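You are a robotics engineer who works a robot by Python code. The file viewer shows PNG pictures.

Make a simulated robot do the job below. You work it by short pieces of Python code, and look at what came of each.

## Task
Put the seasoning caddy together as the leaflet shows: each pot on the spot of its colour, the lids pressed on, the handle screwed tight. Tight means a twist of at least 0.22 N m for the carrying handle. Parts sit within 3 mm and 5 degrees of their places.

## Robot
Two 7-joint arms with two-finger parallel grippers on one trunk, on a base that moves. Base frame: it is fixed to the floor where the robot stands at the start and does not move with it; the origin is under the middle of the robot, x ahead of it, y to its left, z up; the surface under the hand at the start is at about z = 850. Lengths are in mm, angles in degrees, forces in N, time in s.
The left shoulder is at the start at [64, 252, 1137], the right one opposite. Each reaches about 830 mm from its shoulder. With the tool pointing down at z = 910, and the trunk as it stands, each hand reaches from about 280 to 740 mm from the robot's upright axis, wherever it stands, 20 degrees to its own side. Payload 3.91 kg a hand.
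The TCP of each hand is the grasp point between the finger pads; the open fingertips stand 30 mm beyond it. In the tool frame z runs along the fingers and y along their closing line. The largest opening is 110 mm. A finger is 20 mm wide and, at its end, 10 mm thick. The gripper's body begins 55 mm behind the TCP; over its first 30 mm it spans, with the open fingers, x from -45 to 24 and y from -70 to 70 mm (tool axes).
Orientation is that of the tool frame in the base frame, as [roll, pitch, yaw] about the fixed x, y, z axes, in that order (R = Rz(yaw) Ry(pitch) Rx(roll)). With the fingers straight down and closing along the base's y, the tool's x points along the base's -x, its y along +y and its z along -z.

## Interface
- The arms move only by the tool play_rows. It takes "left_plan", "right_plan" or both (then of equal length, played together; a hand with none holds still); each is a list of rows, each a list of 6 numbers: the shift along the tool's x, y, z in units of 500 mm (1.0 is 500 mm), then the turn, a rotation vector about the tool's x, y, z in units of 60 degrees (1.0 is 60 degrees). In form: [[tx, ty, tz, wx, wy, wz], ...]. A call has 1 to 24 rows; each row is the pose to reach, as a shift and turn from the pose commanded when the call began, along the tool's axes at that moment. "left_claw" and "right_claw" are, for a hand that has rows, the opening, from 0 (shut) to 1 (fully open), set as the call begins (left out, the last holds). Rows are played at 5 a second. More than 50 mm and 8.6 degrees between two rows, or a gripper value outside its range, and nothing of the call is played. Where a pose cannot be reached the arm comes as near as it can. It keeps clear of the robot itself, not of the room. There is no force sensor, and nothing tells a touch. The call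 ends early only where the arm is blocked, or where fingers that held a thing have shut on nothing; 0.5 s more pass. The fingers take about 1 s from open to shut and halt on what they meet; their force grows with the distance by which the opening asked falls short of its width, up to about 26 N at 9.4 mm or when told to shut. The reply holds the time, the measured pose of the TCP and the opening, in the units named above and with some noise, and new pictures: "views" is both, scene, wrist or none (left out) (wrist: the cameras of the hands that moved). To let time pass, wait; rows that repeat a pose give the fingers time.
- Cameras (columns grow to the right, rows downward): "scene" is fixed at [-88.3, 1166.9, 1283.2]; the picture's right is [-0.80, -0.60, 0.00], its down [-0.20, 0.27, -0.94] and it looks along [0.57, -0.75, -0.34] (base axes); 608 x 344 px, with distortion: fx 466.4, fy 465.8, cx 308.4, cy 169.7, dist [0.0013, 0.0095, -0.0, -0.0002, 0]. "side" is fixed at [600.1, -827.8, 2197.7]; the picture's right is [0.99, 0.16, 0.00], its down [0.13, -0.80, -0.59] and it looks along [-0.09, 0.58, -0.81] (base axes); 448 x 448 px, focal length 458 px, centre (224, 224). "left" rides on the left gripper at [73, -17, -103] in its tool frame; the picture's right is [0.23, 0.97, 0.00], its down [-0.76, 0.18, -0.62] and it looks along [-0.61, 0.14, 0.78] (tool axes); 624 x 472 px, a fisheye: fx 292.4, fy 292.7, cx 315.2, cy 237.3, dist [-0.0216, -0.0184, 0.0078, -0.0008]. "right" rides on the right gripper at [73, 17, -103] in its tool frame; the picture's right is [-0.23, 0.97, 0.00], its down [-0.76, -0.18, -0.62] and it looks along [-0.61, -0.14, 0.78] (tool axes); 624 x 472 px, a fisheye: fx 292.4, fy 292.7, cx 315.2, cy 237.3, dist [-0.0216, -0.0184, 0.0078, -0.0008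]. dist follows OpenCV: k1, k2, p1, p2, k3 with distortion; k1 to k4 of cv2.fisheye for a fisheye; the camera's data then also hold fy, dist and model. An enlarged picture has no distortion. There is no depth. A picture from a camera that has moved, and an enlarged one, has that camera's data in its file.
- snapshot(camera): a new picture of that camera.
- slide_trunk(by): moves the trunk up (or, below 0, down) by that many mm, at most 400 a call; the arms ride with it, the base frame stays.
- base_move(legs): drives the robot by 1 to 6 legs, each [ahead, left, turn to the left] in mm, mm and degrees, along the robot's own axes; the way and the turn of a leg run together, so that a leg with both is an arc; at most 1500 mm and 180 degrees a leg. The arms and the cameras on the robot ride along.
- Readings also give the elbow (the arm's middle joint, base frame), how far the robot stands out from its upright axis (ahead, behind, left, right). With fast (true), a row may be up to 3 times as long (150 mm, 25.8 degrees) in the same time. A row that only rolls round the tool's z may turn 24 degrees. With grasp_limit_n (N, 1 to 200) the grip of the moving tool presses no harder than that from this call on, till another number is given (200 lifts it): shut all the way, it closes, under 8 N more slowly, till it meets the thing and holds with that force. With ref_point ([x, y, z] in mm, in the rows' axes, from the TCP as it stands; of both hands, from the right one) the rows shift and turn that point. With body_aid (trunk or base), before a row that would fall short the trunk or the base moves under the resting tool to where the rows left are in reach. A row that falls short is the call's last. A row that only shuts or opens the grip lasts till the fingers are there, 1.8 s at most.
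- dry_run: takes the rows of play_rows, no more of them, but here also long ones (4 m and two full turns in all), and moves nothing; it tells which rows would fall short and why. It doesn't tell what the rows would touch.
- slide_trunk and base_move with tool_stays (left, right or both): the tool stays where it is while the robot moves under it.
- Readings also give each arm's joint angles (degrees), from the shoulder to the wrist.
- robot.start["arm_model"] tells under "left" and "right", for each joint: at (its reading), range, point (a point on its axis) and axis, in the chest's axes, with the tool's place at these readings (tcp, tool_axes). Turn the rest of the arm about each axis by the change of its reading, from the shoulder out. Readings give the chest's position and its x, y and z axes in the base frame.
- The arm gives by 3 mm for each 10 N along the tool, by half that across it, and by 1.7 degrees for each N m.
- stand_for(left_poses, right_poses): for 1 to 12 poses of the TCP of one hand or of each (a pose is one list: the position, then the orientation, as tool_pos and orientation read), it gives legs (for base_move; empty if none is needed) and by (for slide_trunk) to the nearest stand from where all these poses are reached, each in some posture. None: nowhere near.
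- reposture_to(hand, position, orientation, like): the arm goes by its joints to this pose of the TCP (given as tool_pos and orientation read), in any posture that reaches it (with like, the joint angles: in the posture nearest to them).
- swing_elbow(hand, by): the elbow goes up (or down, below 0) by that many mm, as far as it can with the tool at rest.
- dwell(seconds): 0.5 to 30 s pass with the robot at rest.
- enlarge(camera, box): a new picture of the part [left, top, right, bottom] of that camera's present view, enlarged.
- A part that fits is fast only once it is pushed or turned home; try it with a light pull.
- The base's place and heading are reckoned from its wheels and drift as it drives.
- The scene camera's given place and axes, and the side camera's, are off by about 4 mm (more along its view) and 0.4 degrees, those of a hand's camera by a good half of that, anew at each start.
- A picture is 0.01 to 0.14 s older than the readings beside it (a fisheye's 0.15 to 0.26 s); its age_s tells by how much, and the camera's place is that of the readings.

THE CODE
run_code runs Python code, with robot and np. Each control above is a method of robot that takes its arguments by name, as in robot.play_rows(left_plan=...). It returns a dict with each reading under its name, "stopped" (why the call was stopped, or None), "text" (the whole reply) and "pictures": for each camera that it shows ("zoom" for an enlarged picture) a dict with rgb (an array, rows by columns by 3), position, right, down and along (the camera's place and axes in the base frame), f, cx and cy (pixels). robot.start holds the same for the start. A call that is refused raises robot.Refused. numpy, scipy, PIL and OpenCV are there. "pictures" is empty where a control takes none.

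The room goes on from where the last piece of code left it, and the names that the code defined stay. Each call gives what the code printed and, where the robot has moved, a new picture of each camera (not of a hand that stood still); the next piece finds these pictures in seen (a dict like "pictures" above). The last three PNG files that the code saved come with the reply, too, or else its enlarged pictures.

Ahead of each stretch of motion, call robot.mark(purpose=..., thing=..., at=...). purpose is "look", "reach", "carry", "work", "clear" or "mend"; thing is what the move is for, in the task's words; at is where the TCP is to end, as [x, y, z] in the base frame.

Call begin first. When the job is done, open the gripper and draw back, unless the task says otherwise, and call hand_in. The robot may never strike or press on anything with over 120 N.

Request:
begin()

```text
The code runs in /workdir/runs/start0.
clock: 0.0
left_tool_pos: [350.5, 482.2, 1181.1]
left_orientation: [180.0, 0.1, -179.9]
left_width: 109.8
left_joint angles: [38.7, 115.5, 9.1, 105.4, 120.7, -102.7, 18.3]
left_elbow: [64.0, 551.4, 1289.9]
right_tool_pos: [297.3, 30.5, 1205.0]
right_orientation: [180.0, 0.1, 179.9]
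right_width: 109.9
right_joint angles: [140.9, 4.4, -65.5, 102.4, -59.3, 108.0, -71.7]
right_elbow: [364.0, -247.8, 1283.4]
trunk travel left (down, up): [-401.0, 114.0]
robot x, y, heading: [0.0, 1.0, -0.0]
stands out: [437.0, 291.0, 625.0, 321.0]
chest position: [45.2, 0.3, 1147.4]
chest axes: [[0.8932, 0.0, -0.4497], [0.0, 1.0, 0.0], [0.4497, 0.0, 0.8932]]
at 0 s; pictures: scene, right, left, side
```

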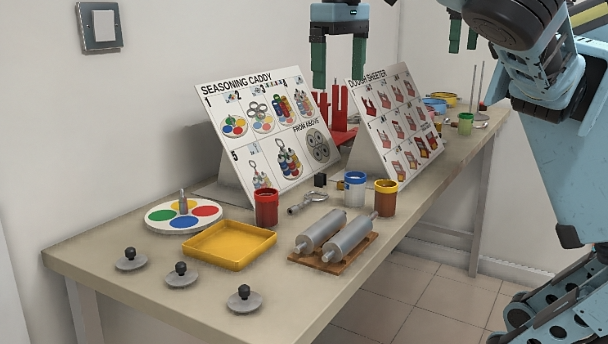

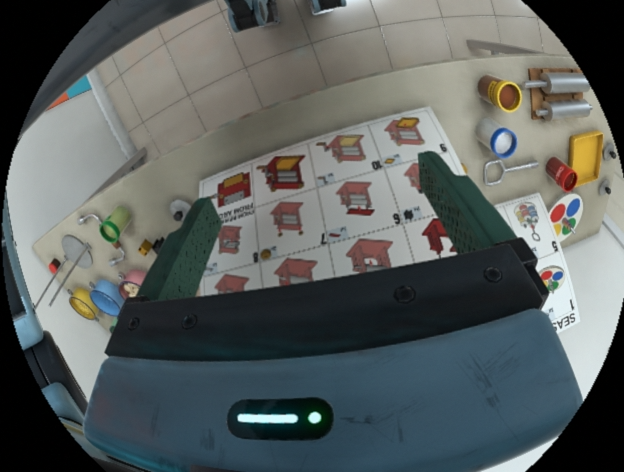

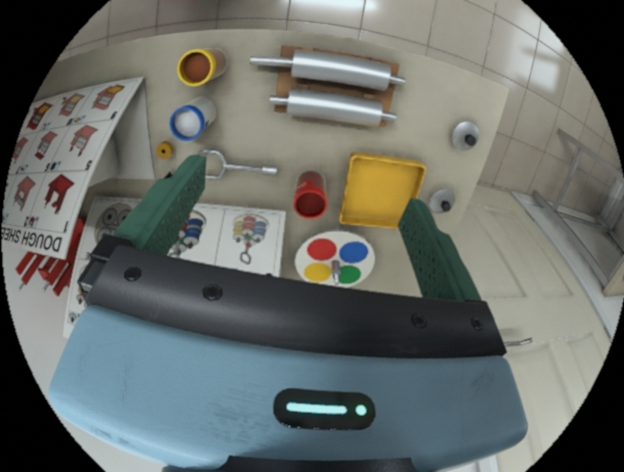

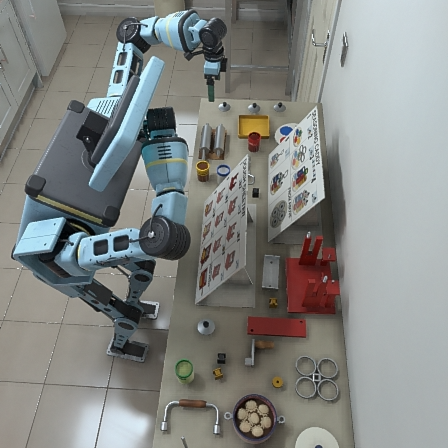

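```python
from PIL import Image
print(robot.start.keys())
print(robot.start['arm_model'])
r=robot.enlarge(camera="scene", box=[190,60,345,215])
print(r['text'])
print(r['pictures']['zoom']['rgb'].shape)
Image.fromarray(r['pictures']['zoom']['rgb']).save('a.png')
r=robot.enlarge(camera="side", box=[180,90,340,250])
Image.fromarray(r['pictures']['zoom']['rgb']).save('b.png')
r=robot.enlarge(camera="side", box=[150,248,350,448])
Image.fromarray(r['pictures']['zoom']['rgb']).save('c.png')
```

```text
dict_keys(['stopped', 'text', 'clock', 'left_tool_pos', 'left_orientation', 'left_width', 'left_joint angles', 'left_elbow', 'right_tool_pos', 'right_orientation', 'right_width', 'right_joint angles', 'right_elbow', 'trunk travel left (down, up)', 'robot x, y, heading', 'stands out', 'chest position', 'chest axes', 'pictures', 'arm_model'])
{'left': {'at': [38.73, 115.55, 9.11, 105.41, 120.71, -102.7, 18.34], 'range': [[-66.0, 170.0], [-23.0, 147.0], [-147.0, 147.0], [2.0, 144.0], [-164.0, 164.0], [-115.0, 115.0], [-172.0, 172.0]], 'point': [[20.0, 182.0, 0.0], [20.0, 252.0, 0.0], [-6.9, 342.1, 33.6], [-49.4, 550.2, 133.8], [19.8, 545.7, 209.7], [171.9, 481.9, 337.9], [196.7, 481.9, 288.8]], 'axis': [[0.0, -1.0, 0.0], [0.7801, 0.0, 0.6257], [0.2698, -0.9022, -0.3364], [0.6809, 0.4258, -0.5959], [-0.7281, 0.3056, -0.6136], [-0.2796, -0.9497, -0.1412], [-0.4504, -0.0001, 0.8928]], 'slides': [False, False, False, False, False, False, False], 'tcp': [257.5, 481.9, 168.2], 'tool_axes': [[-0.8928, -0.0016, -0.4504], [-0.0015, 1.0, -0.0006], [0.4504, 0.0001, -0.8928]]}, 'right': {'at': [140.92, 4.37, -65.51, 102.38, -59.3, 108.02, -71.7], 'range': [[-66.0, 170.0], [-23.0, 147.0], [-147.0, 147.0], [2.0, 144.0], [-164.0, 164.0], [-115.0, 115.0], [-172.0, 172.0]], 'point': [[20.0, -182.0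, 0.0], [20.0, -252.0, 0.0], [82.8, -259.6, 77.3], [220.8, -250.1, 267.1], [197.5, -157.8, 305.7], [112.6, 30.8, 335.3], [137.4, 30.8, 286.2]], 'axis': [[0.0, -1.0, 0.0], [0.7763, 0.0, -0.6304], [0.6285, -0.0762, 0.774], [-0.7264, -0.4133, 0.5491], [-0.4063, 0.9027, 0.1418], [-0.8475, -0.3143, -0.4278], [0.4505, 0.0004, -0.8928]], 'slides': [False, False, False, False, False, False, False], 'tcp': [198.2, 30.8, 165.7], 'tool_axes': [[-0.8928, -0.0003, -0.4505], [-0.0005, 1.0, 0.0002], [0.4505, 0.0004, -0.8928]]}}
2.23 times; it has an f, cx and cy of its own
(346, 608, 3)
at 0 s; pictures: a.png, b.png, c.png
```

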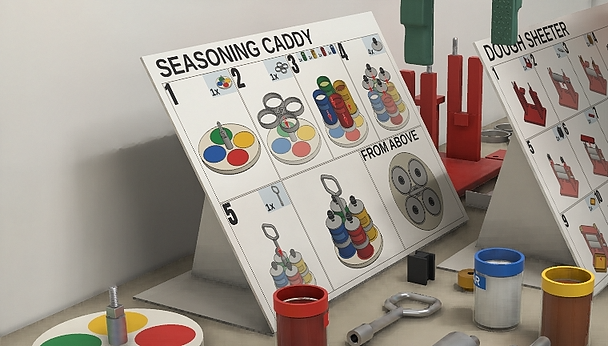

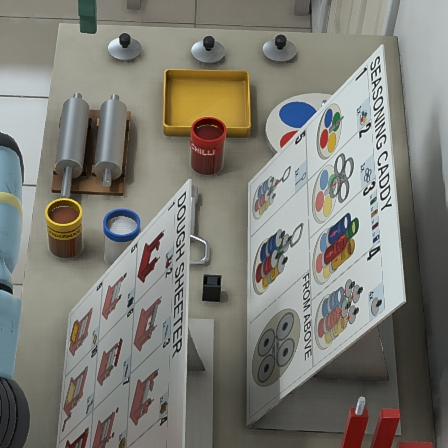

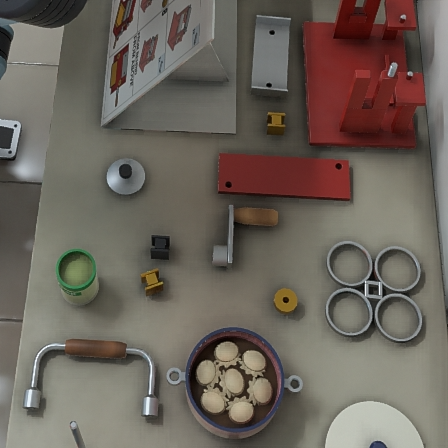

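```python
def zoom(cam, box, name=None, scale=1):
    r=robot.enlarge(camera=cam, box=box)
    p=r['pictures']['zoom']
    if name:
        im=Image.fromarray(p['rgb'])
        if scale!=1: im=im.resize((int(im.width*scale),int(im.height*scale)),Image.LANCZOS)
        im.save(name)
    return p
z1=zoom('scene',[195,80,295,137],'a.png',2)
z2=zoom('scene',[250,70,350,127],'b.png',2)
z3=zoom('scene',[225,122,345,192],'c.png',2)
print({k:v for k,v in z1.items() if k!='rgb'})
for c,p in robot.start['pictures'].items(): print(c,{k:v for k,v in p.items() if k!='rgb'})
```

```text
{'position': array([ -88.3, 1166.9, 1283.2]), 'right': array([-0.7984, -0.6021,  0.    ]), 'down': array([-0.2041,  0.2707, -0.9408]), 'along': array([ 0.5664, -0.7511, -0.3391]), 'f': 2821.3, 'cx': 687.3, 'cy': 543.3, 'age_s': 0.077}
scene {'position': array([ -88.3, 1166.9, 1283.2]), 'right': array([-0.7984, -0.6021,  0.    ]), 'down': array([-0.2041,  0.2707, -0.9408]), 'along': array([ 0.5664, -0.7511, -0.3391]), 'f': 466.4, 'cx': 308.4, 'cy': 169.7, 'fy': 465.8, 'dist': array([ 0.0013,  0.0095, -0.    , -0.0002,  0.    ]), 'model': 'radial', 'age_s': 0.077}
right {'position': array([ 223.7,   47.4, 1307.8]), 'right': array([0.2266, 0.974 , 0.0015]), 'down': array([ 0.7611, -0.178 ,  0.6238]), 'along': array([ 0.6078, -0.1402, -0.7816]), 'f': 292.4, 'cx': 315.2, 'cy': 237.3, 'fy': 292.7, 'dist': array([-0.0216, -0.0184,  0.0078, -0.0008]), 'model': 'fisheye', 'age_s': 0.22}
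left {'position': array([ 278.3,  464.2, 1283.4]), 'right': array([-0.2285,  0.9736, -0.001 ]), 'down': array([0.7597, 0.1789, 0.6252]), 'along': array([ 0.6089,  0.142 , -0.7804]), 'f': 292.4, 'cx': 315.2, 'cy': 237.3, 'fy': 292.7, 'dist': array([-0.0216, -0.0184,  0.0078, -0.0008]), 'model': 'fisheye', 'age_s': 0.192}
side {'position': array([ 600.1, -827.8, 2197.7]), 'right': array([0.9874, 0.1582, 0.    ]), 'down': array([ 0.1283, -0.8006, -0.5853]), 'along': array([-0.0926,  0.5779, -0.8108]), 'f': 457.9, 'cx': 224.0, 'cy': 224.0, 'age_s': 0.044}
at 0 s; pictures: a.png, b.png, c.png
```

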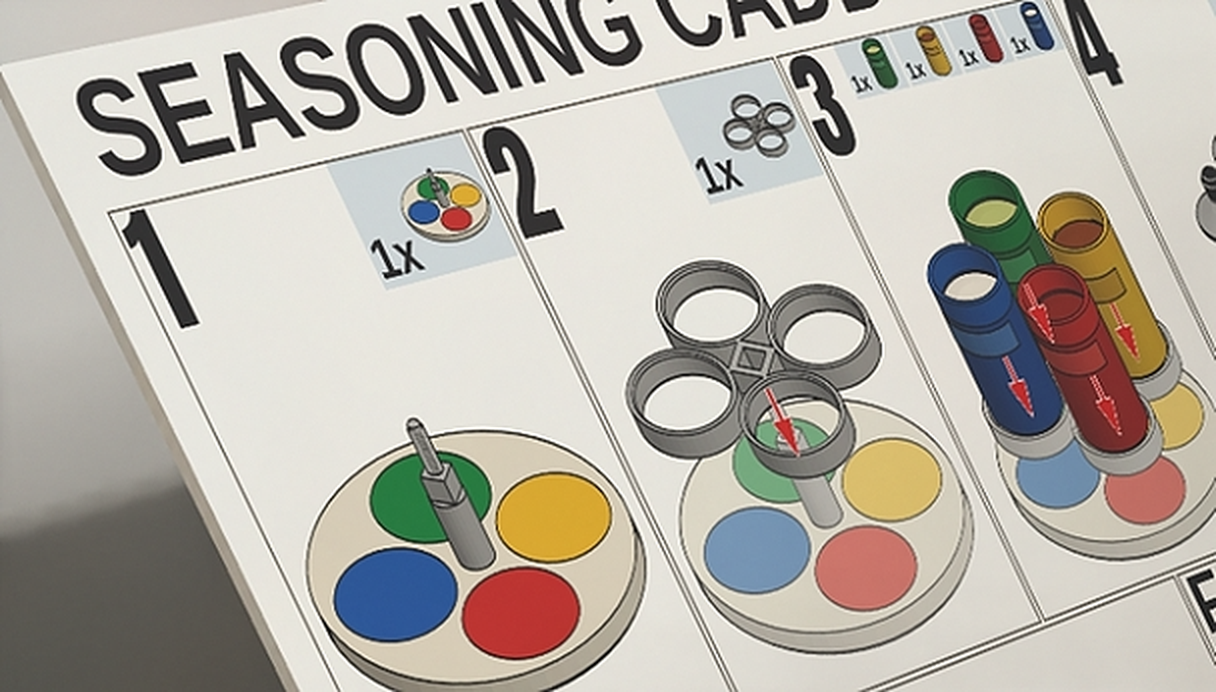

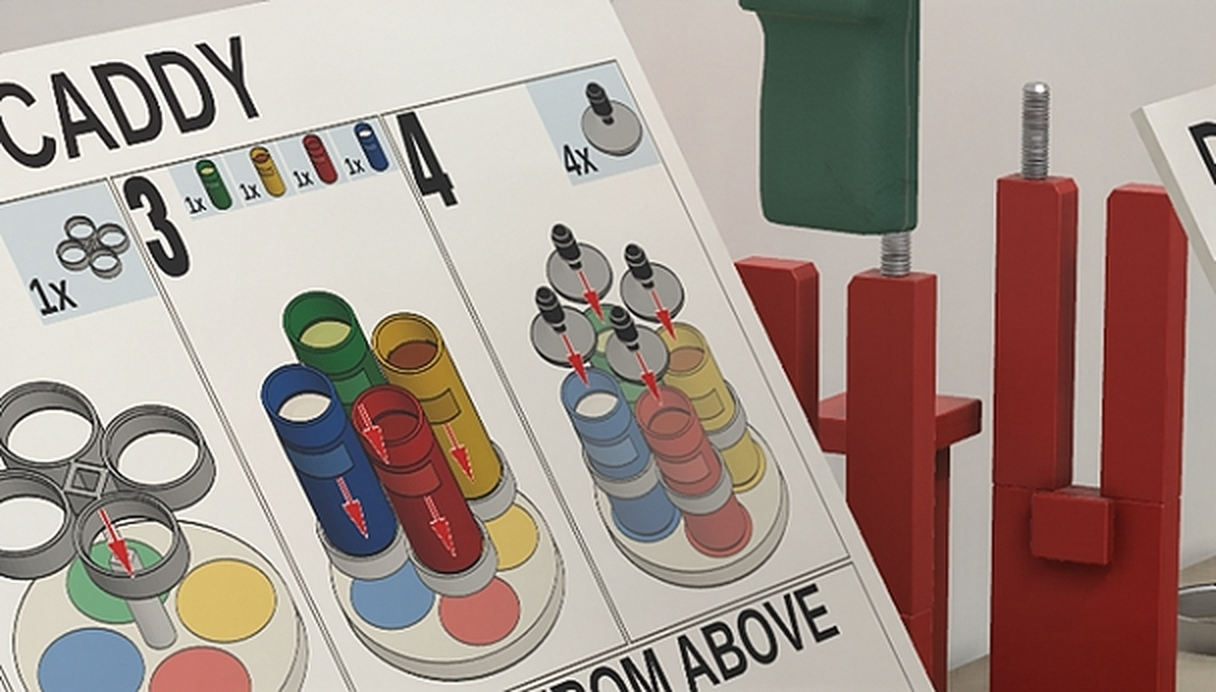

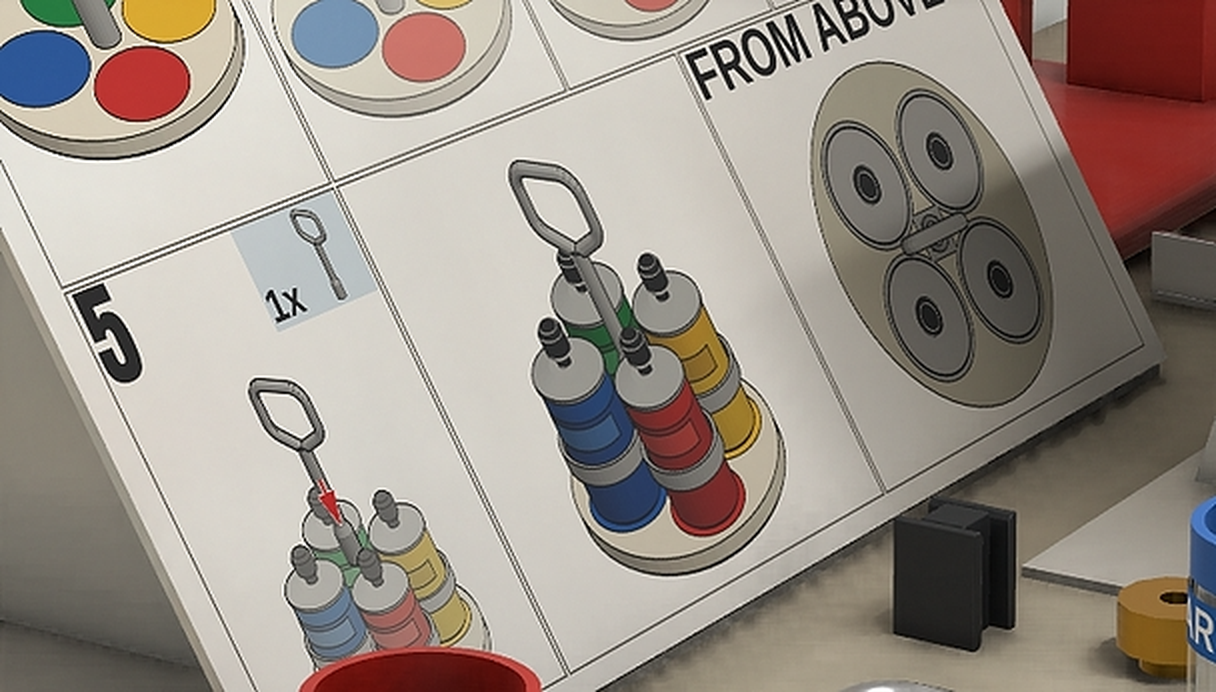

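```python
s_base=zoom('scene',[134,182,234,239],'a.png',2)
s_han=zoom('scene',[245,175,345,232],'b.png',2)
s_pots=zoom('scene',[320,165,420,222],'c.png',2)
```

```text
at 0 s; pictures: a.png, b.png, c.png
```

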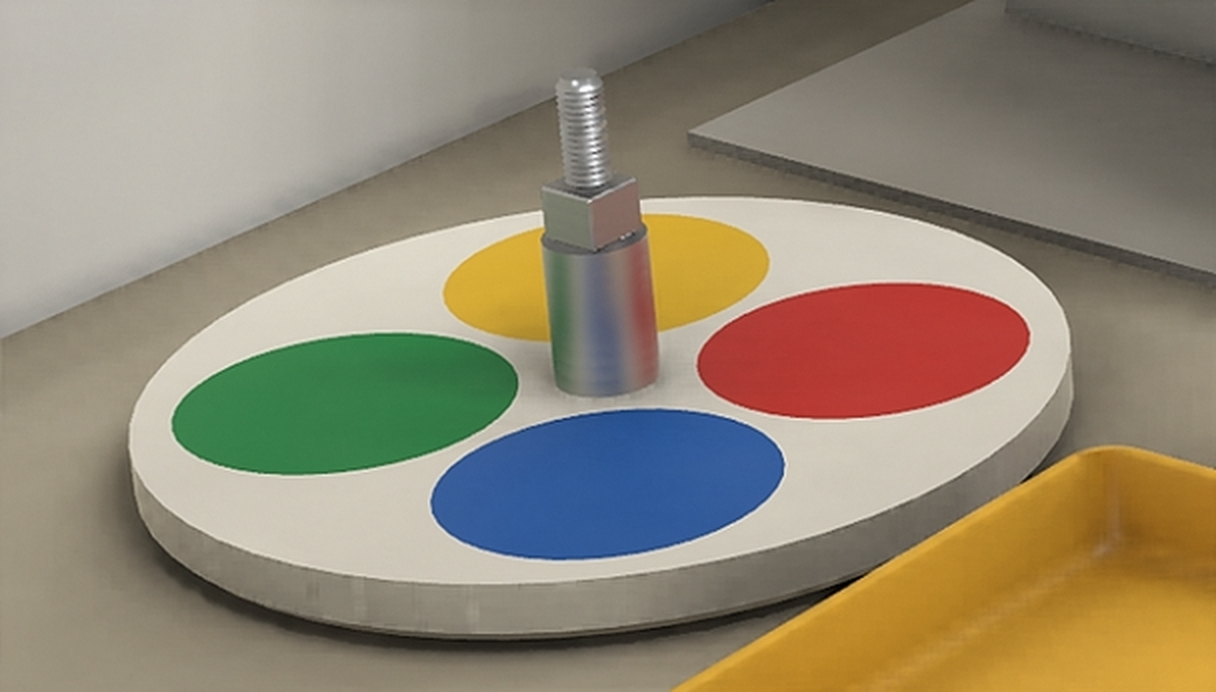

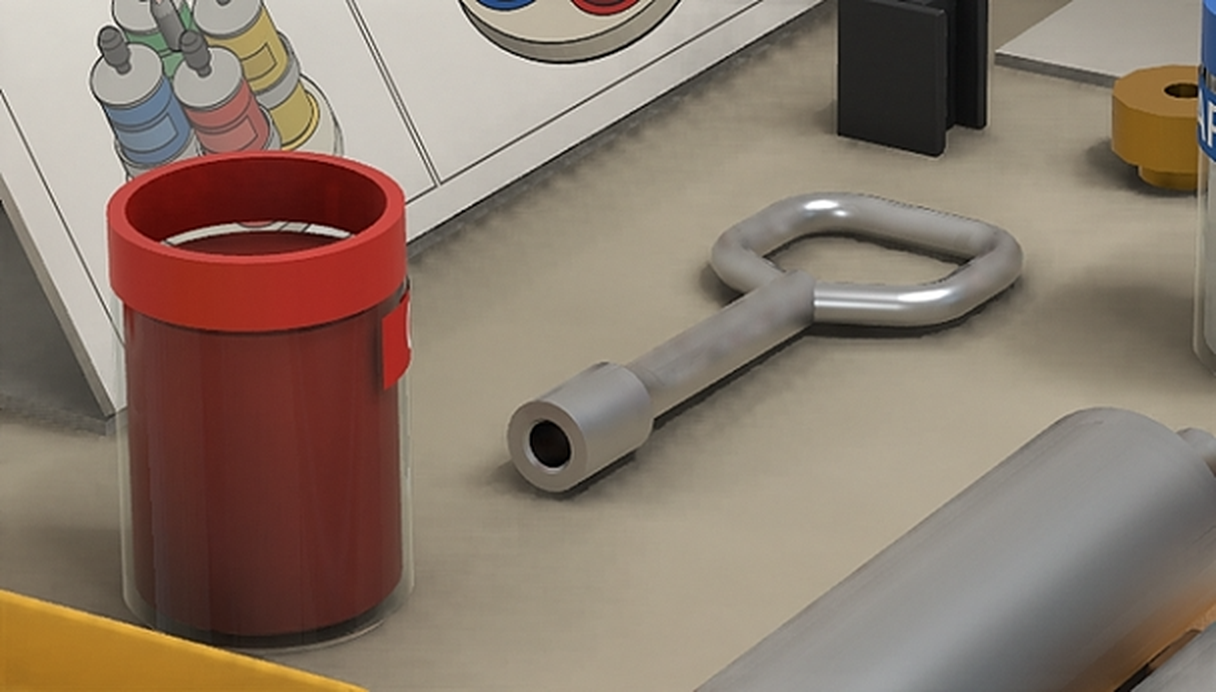

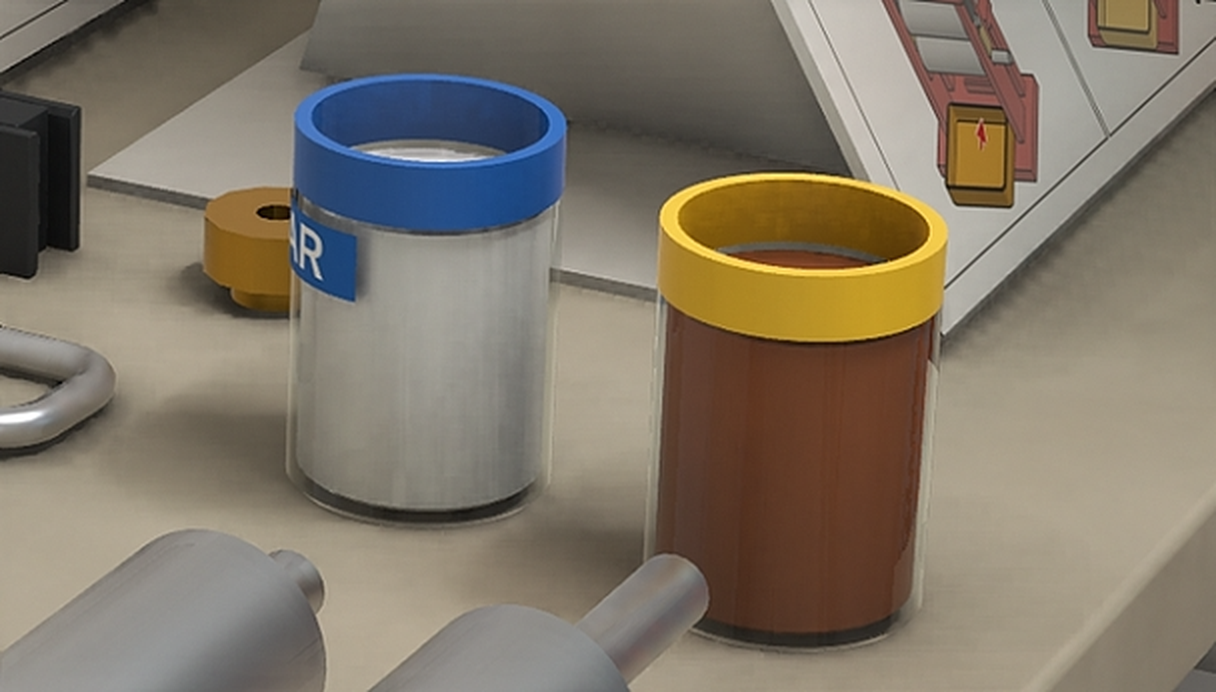

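```python
l_base=zoom('left',[283,220,387,298],'a.png',2)
l_han=zoom('left',[185,125,289,203],'b.png',2)
l_pots=zoom('left',[125,40,265,146],'c.png',2)
print({k:v for k,v in l_base.items() if k!='rgb'})
```

```text
{'position': array([ 278.3,  464.2, 1283.4]), 'right': array([-0.2285,  0.9736, -0.001 ]), 'down': array([0.7597, 0.1789, 0.6252]), 'along': array([ 0.6089,  0.142 , -0.7804]), 'f': 1698.2, 'cx': 190.6, 'cy': 180.4, 'age_s': 0.192}
at 0 s; pictures: a.png, b.png, c.png
```

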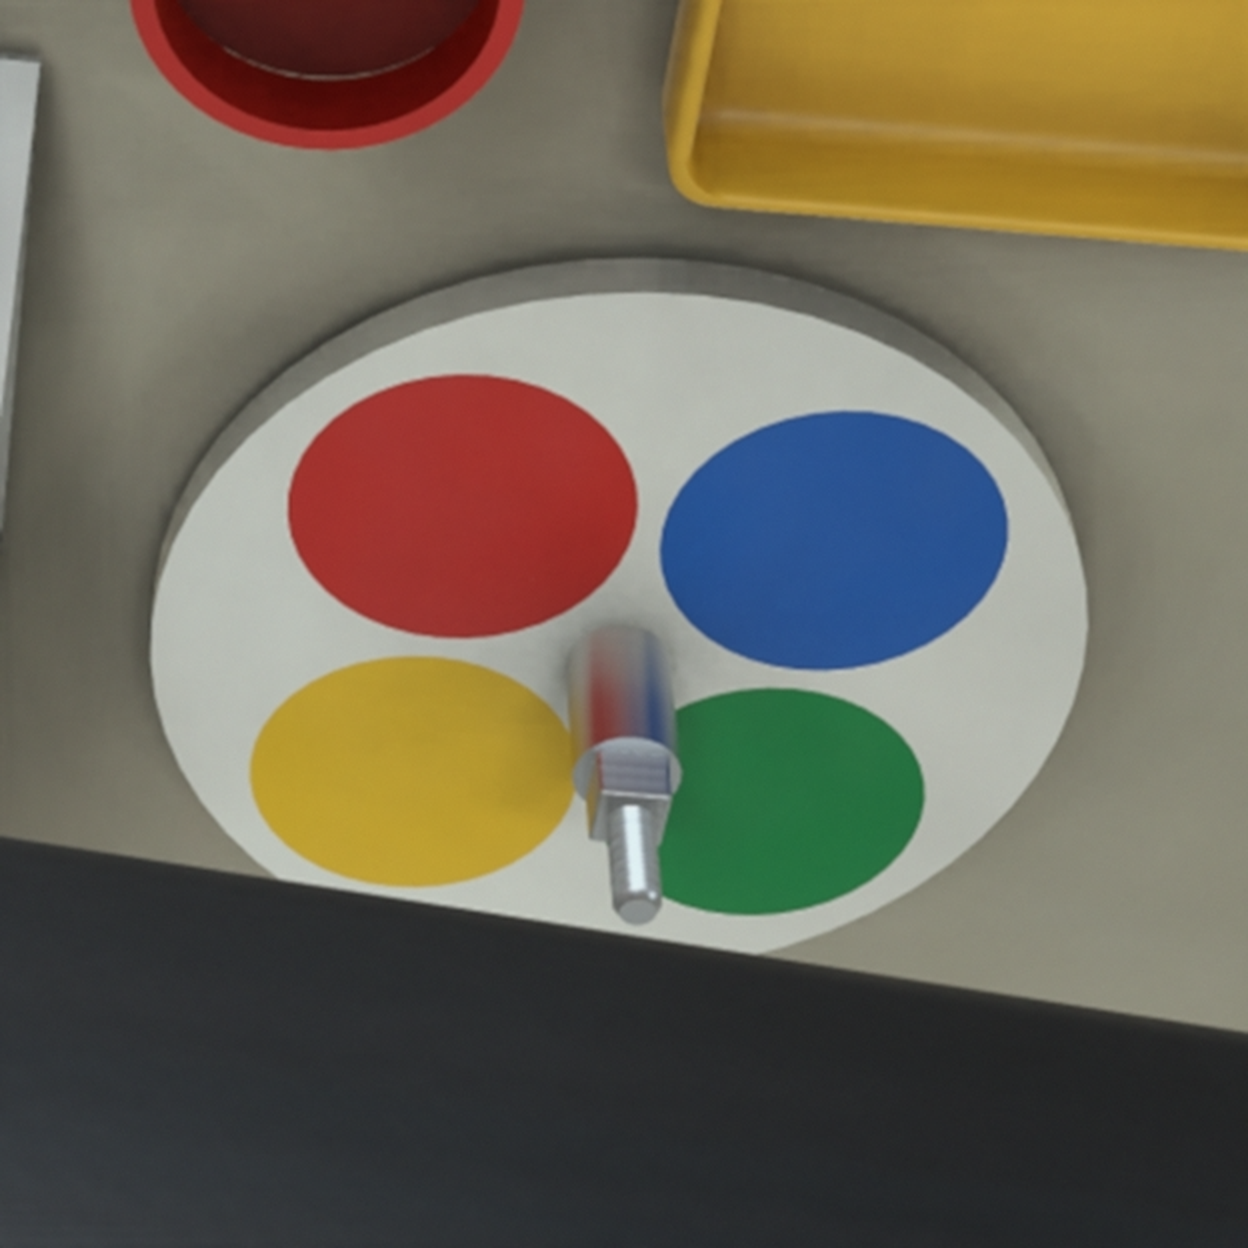

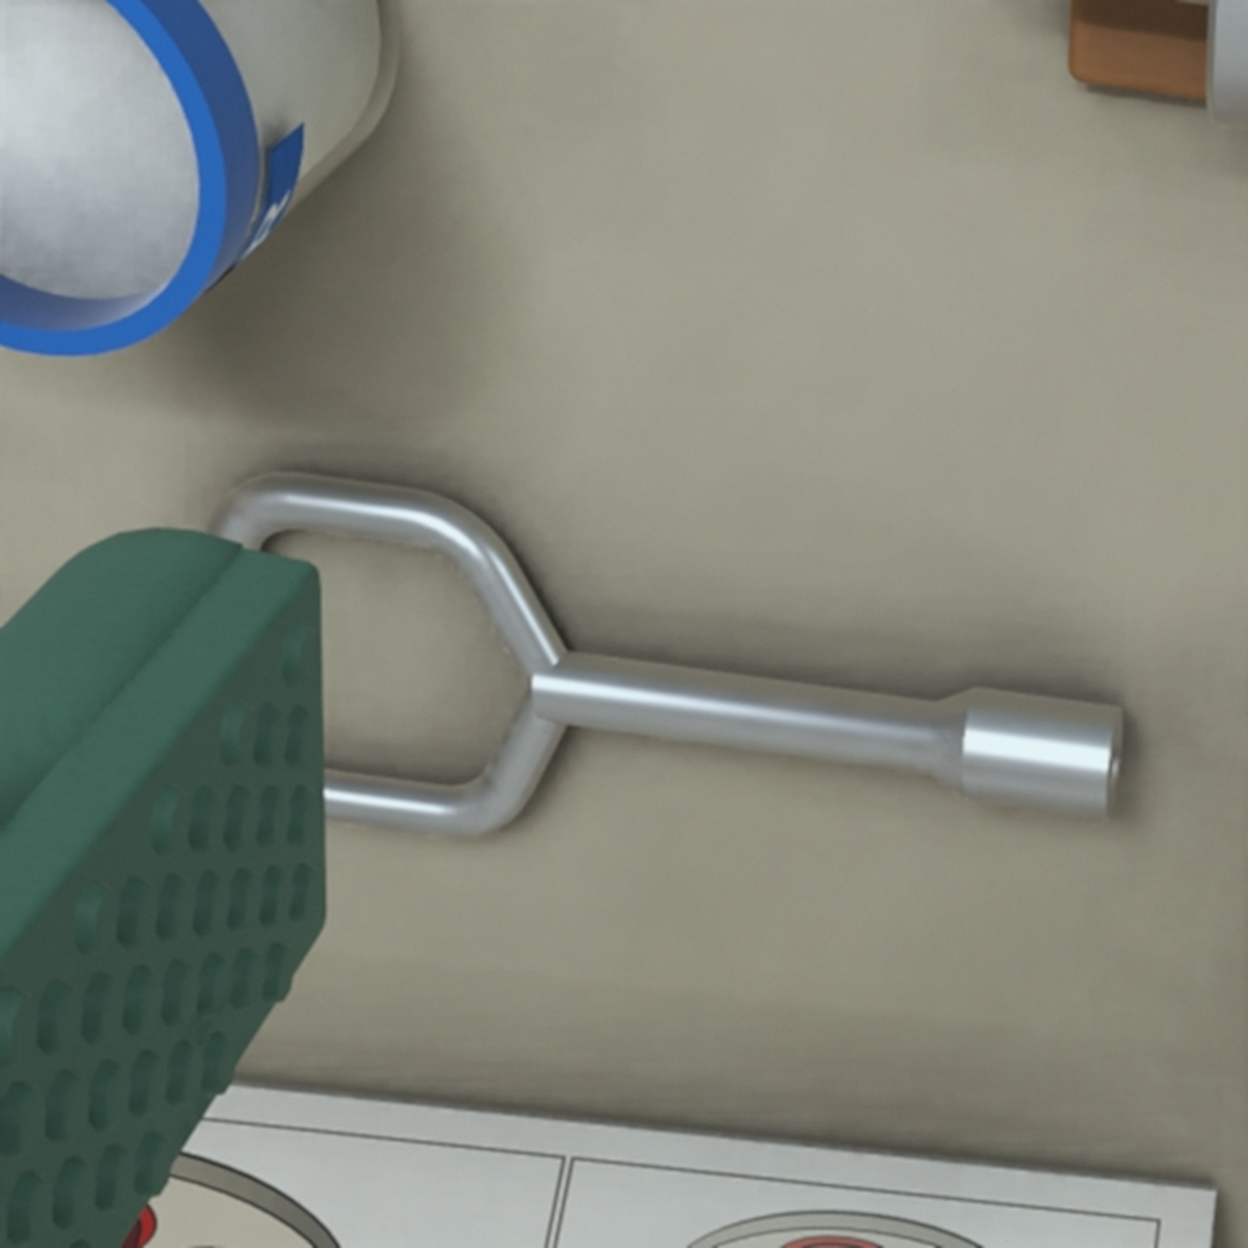

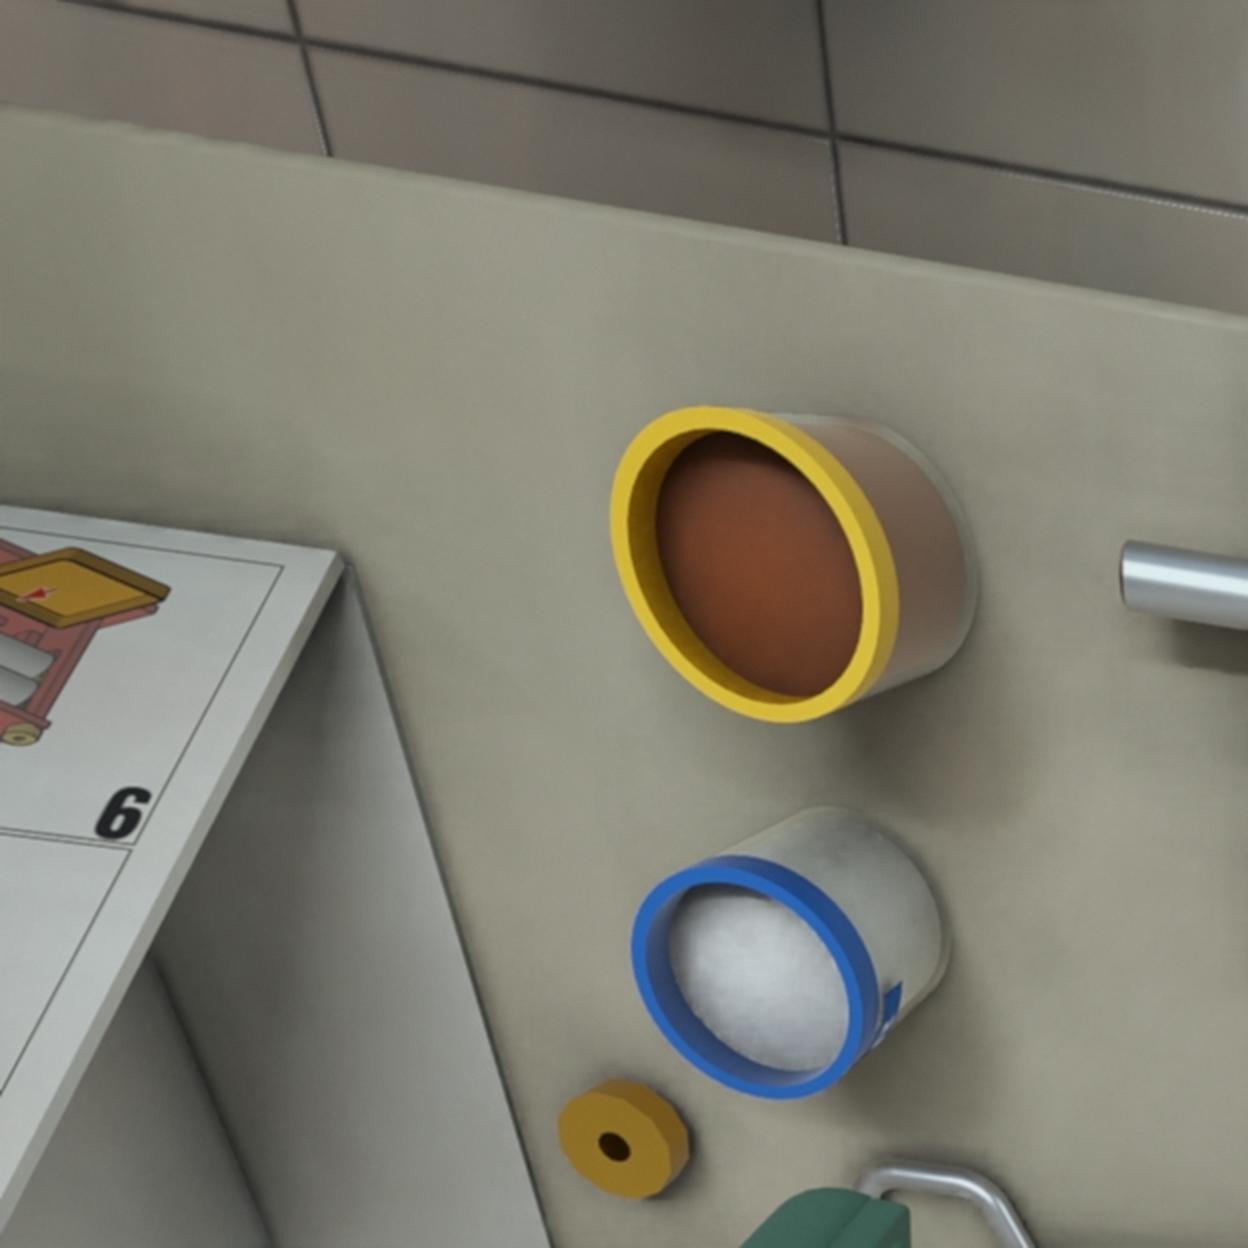

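```python
import cv2
from scipy.spatial.transform import Rotation as Rot
from scipy.optimize import least_squares
from PIL import ImageDraw
np.set_printoptions(precision=2, suppress=True, linewidth=150)
def camR(p): return np.array([p['right'],p['down'],p['along']])
def ray(p,uv):
    uv=np.atleast_2d(np.array(uv,float))
    K=np.array([[p['f'],0,p['cx']],[0,p.get('fy',p['f']),p['cy']],[0,0,1]])
    m=p.get('model')
    if m=='fisheye':
        xy=cv2.fisheye.undistortPoints(uv.reshape(-1,1,2),K,np.array(p['dist'],float)).reshape(-1,2)
    elif m=='radial':
        xy=cv2.undistortPoints(uv.reshape(-1,1,2),K,np.array(p['dist'],float)).reshape(-1,2)
    else:
        xy=(uv-K[:2,2])/[K[0,0],K[1,1]]
    d=np.c_[xy,np.ones(len(xy))]@camR(p)
    return d/np.linalg.norm(d,axis=1,keepdims=True)
def proj(p,X):
    X=np.atleast_2d(np.array(X,float))
    c=(X-p['position'])@camR(p).T
    K=np.array([[p['f'],0,p['cx']],[0,p.get('fy',p['f']),p['cy']],[0,0,1]])
    m=p.get('model')
    if m=='fisheye':
        return cv2.fisheye.projectPoints(c.reshape(-1,1,3),np.zeros(3),np.zeros(3),K,np.array(p['dist'],float))[0].reshape(-1,2)
    if m=='radial':
        return cv2.projectPoints(c.reshape(-1,1,3),np.zeros(3),np.zeros(3),K,np.array(p['dist'],float))[0].reshape(-1,2)
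    return c[:,:2]/c[:,2:]*[K[0,0],K[1,1]]+K[:2,2]
def onz(p,uv,z,s=1):
    d=ray(p,np.array(uv,float)/s); t=(z-p['position'][2])/d[:,2]
    X=p['position']+d*t[:,None]
    return X[0] if len(X)==1 else X
def tri(obs):
    A=np.zeros((3,3));b=np.zeros(3);L=[]
    for p,uv,s in obs:
        d=ray(p,np.array(uv,float)/s)[0];M=np.eye(3)-np.outer(d,d);A+=M;b+=M@p['position'];L.append((M,p['position']))
    X=np.linalg.solve(A,b)
    return X,[round(float(np.linalg.norm(M@(X-o))),2) for M,o in L]
print('stud top',tri([(s_base,(578,74),2),(l_base,(637,910),2)]))
print('blue',tri([(s_base,(607,484),2),(l_base,(834,540),2)]))
print('red',tri([(s_base,(863,350),2),(l_base,(463,506),2)]))
print('green',tri([(s_base,(346,403),2),(l_base,(763,801),2)]))
print('yellow',tri([(s_base,(606,277),2),(l_base,(413,771),2)]))
print('yel pot',tri([(s_pots,(804,224),2),(l_pots,(746,563),2)]))
print('blue pot',tri([(s_pots,(430,121),2),(l_pots,(748,982),2)]))
print('handle end',tri([(s_han,(547,446),2),(l_han,(1115,762),2)]))
d_ring=zoom('side',[280,342,355,417],'a.png',2)
d_green=zoom('side',[160,312,235,387],'b.png',2)
d_lids=zoom('side',[213,85,293,165],'c.png',2)
```

```text
stud top (array([672.55, 599.23, 911.53]), [2.28, 2.28])
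blue (array([637.02, 627.45, 853.92]), [2.79, 2.79])
red (array([644.33, 564.33, 853.59]), [2.8, 2.8])
green (array([699.99, 634.28, 853.88]), [2.36, 2.36])
yellow (array([707.96, 570.89, 853.15]), [2.5, 2.5])
yel pot (array([334.42, 322.07, 916.91]), [4.55, 4.55])
blue pot (array([416.46, 314.83, 914.95]), [4.39, 4.39])
handle end (array([497.94, 451.14, 850.87]), [3.33, 3.33])
at 0 s; pictures: a.png, b.png, c.png
```

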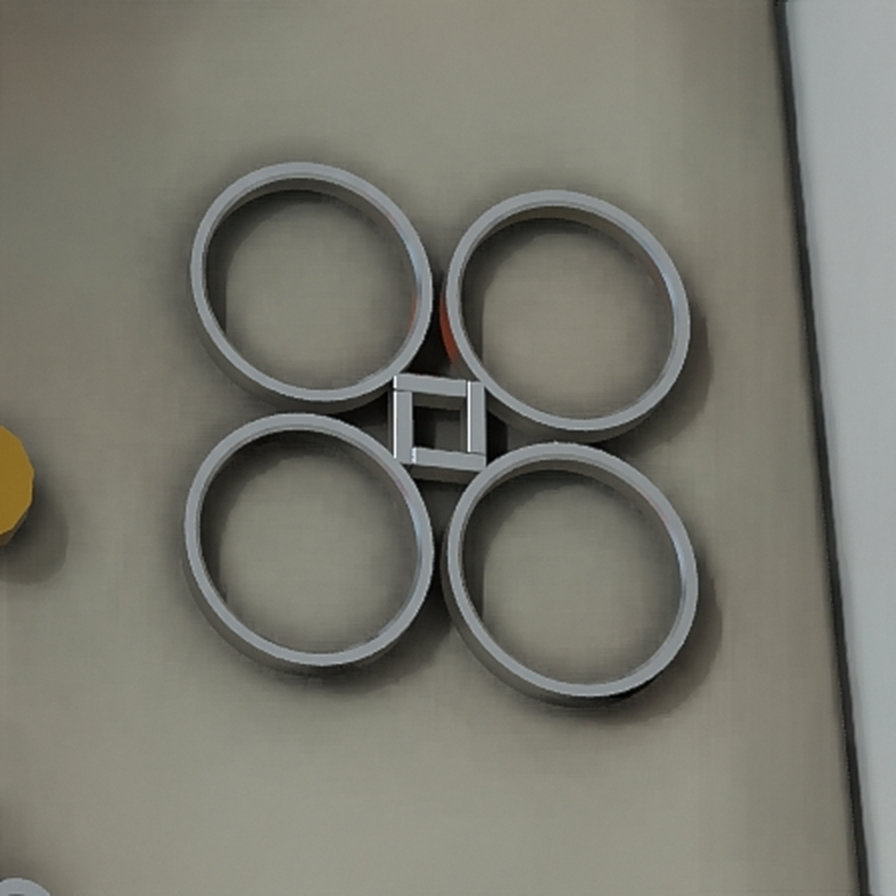

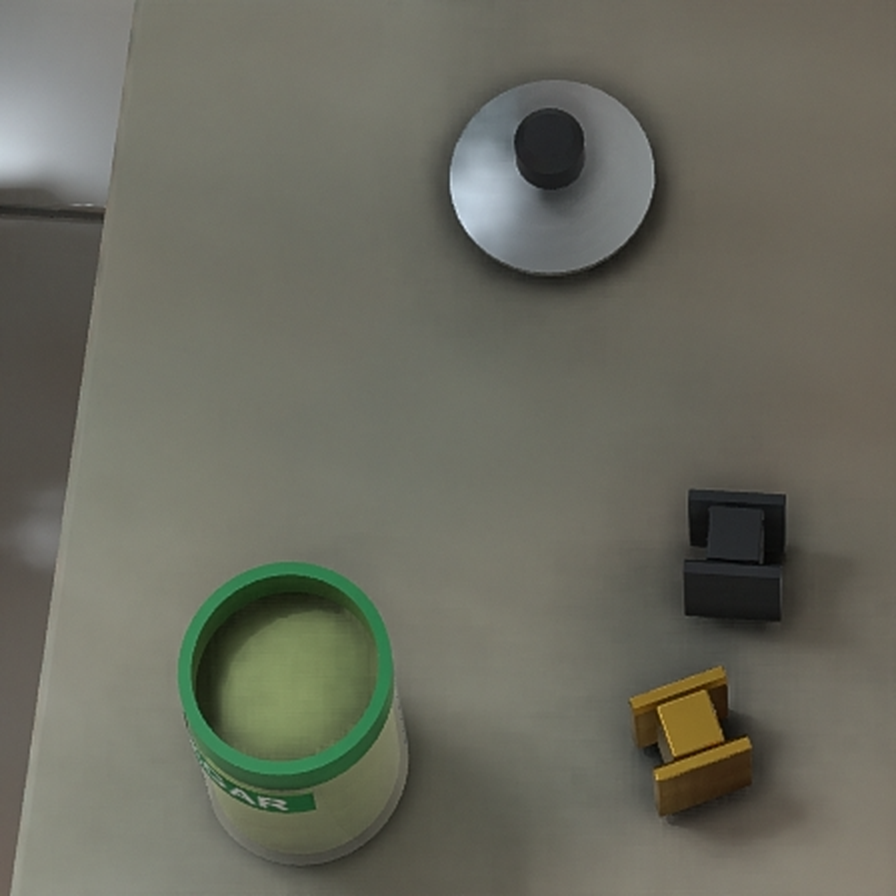

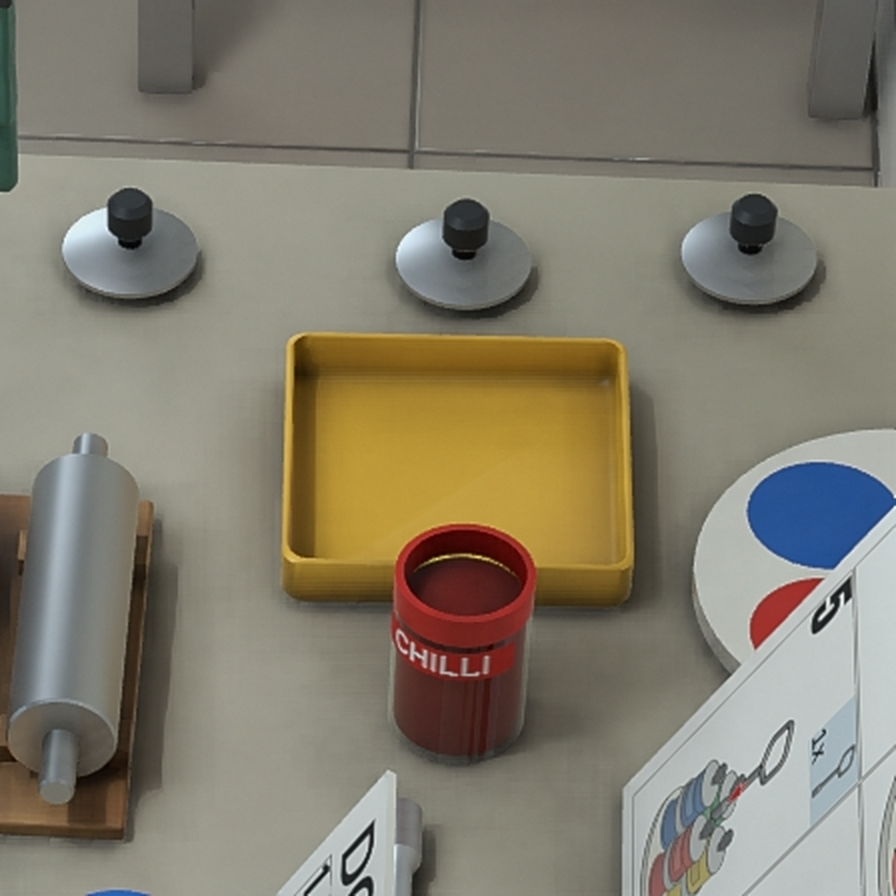

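```python
P0=robot.start['pictures']
def ortho(p,z,x0,x1,y0,y1,res=1.0,grid=50,name=None):
    # image: up = +x, left = +y
    xs=np.arange(x1,x0,-res); ys=np.arange(y1,y0,-res)
    X,Y=np.meshgrid(xs,ys,indexing='ij')
    uv=proj(p,np.c_[X.ravel(),Y.ravel(),np.full(X.size,z)]).reshape(X.shape+(2,)).astype(np.float32)
    im=cv2.remap(p['rgb'],uv[...,0],uv[...,1],cv2.INTER_CUBIC)
    I=Image.fromarray(im);D=ImageDraw.Draw(I)
    if grid:
        for x in np.arange(np.ceil(x0/grid)*grid,x1,grid):
            r=(x1-x)/res
            D.text((2,r),str(int(x)),fill=(255,0,255))
            for y in np.arange(np.ceil(y0/grid)*grid,y1,grid):
                c=(y1-y)/res; D.line([c-3,r,c+3,r],fill=(255,0,255));D.line([c,r-3,c,r+3],fill=(255,0,255))
        for y in np.arange(np.ceil(y0/grid)*grid,y1,grid):
            D.text(((y1-y)/res,2),str(int(y)),fill=(255,0,255))
    if name: I.save(name)
    return I
ortho(P0['side'],848,150,900,-550,900,1.0,50,'a.png')
s_lids=zoom('scene',[105,228,275,324],'b.png',2)
s_far=zoom('scene',[400,60,510,150],'c.png',2)
print('ring',onz(d_ring,[(311,282),(567,311),(309,539),(572,570),(439,421)],862,2))
print('green',onz(d_green,(285,668),919,2),'lid',onz(d_green,(552,176),856,2))
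print('lids',onz(d_lids,[(130,251),(463,262),(748,257)],856,2))
print('red',onz(d_lids,(466,571),919,2), onz(s_han,(256,209),919,2))
print('blue spot',onz(d_lids,(822,514),856,2))
# leaflet corners
print('caddy leaflet top L',tri([(P0['scene'],(194,85),1),(P0['side'],(317.3,106),1)]))
print('caddy leaflet top R',tri([(P0['scene'],(298,65),1),(P0['side'],(324.5,198),1)]))
print('dough leaflet top L',tri([(P0['scene'],(344.5,79),1),(P0['side'],(248,154),1)]))
print('dough leaflet top R',tri([(P0['scene'],(404,62),1),(P0['side'],(246,266),1)]))
```

```text
ring [[ 767.04 -344.79  862.  ]
 [ 829.47 -342.06  862.  ]
 [ 769.96 -407.18  862.  ]
 [ 832.36 -404.54  862.  ]
 [ 799.55 -374.01  862.  ]]
green [ 421.63 -426.22  919.  ] lid [ 454.57 -269.36  856.  ]
lids [[348.79 757.52 856.  ]
 [479.55 771.83 856.  ]
 [590.32 792.59 856.  ]]
red [506.23 531.57 919.  ] [507.42 520.02 919.  ]
blue spot [630.83 650.51 856.  ]
caddy leaflet top L (array([ 722.21,  507.75, 1115.03]), [2.88, 2.88])
caddy leaflet top R (array([ 762.38,   90.36, 1111.6 ]), [1.14, 1.14])
dough leaflet top L (array([ 508.29,  236.8 , 1113.01]), [1.14, 1.14])
dough leaflet top R (array([ 558.62, -182.  , 1108.06]), [0.69, 0.69])
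at 0 s; pictures: a.png, b.png, c.png
```

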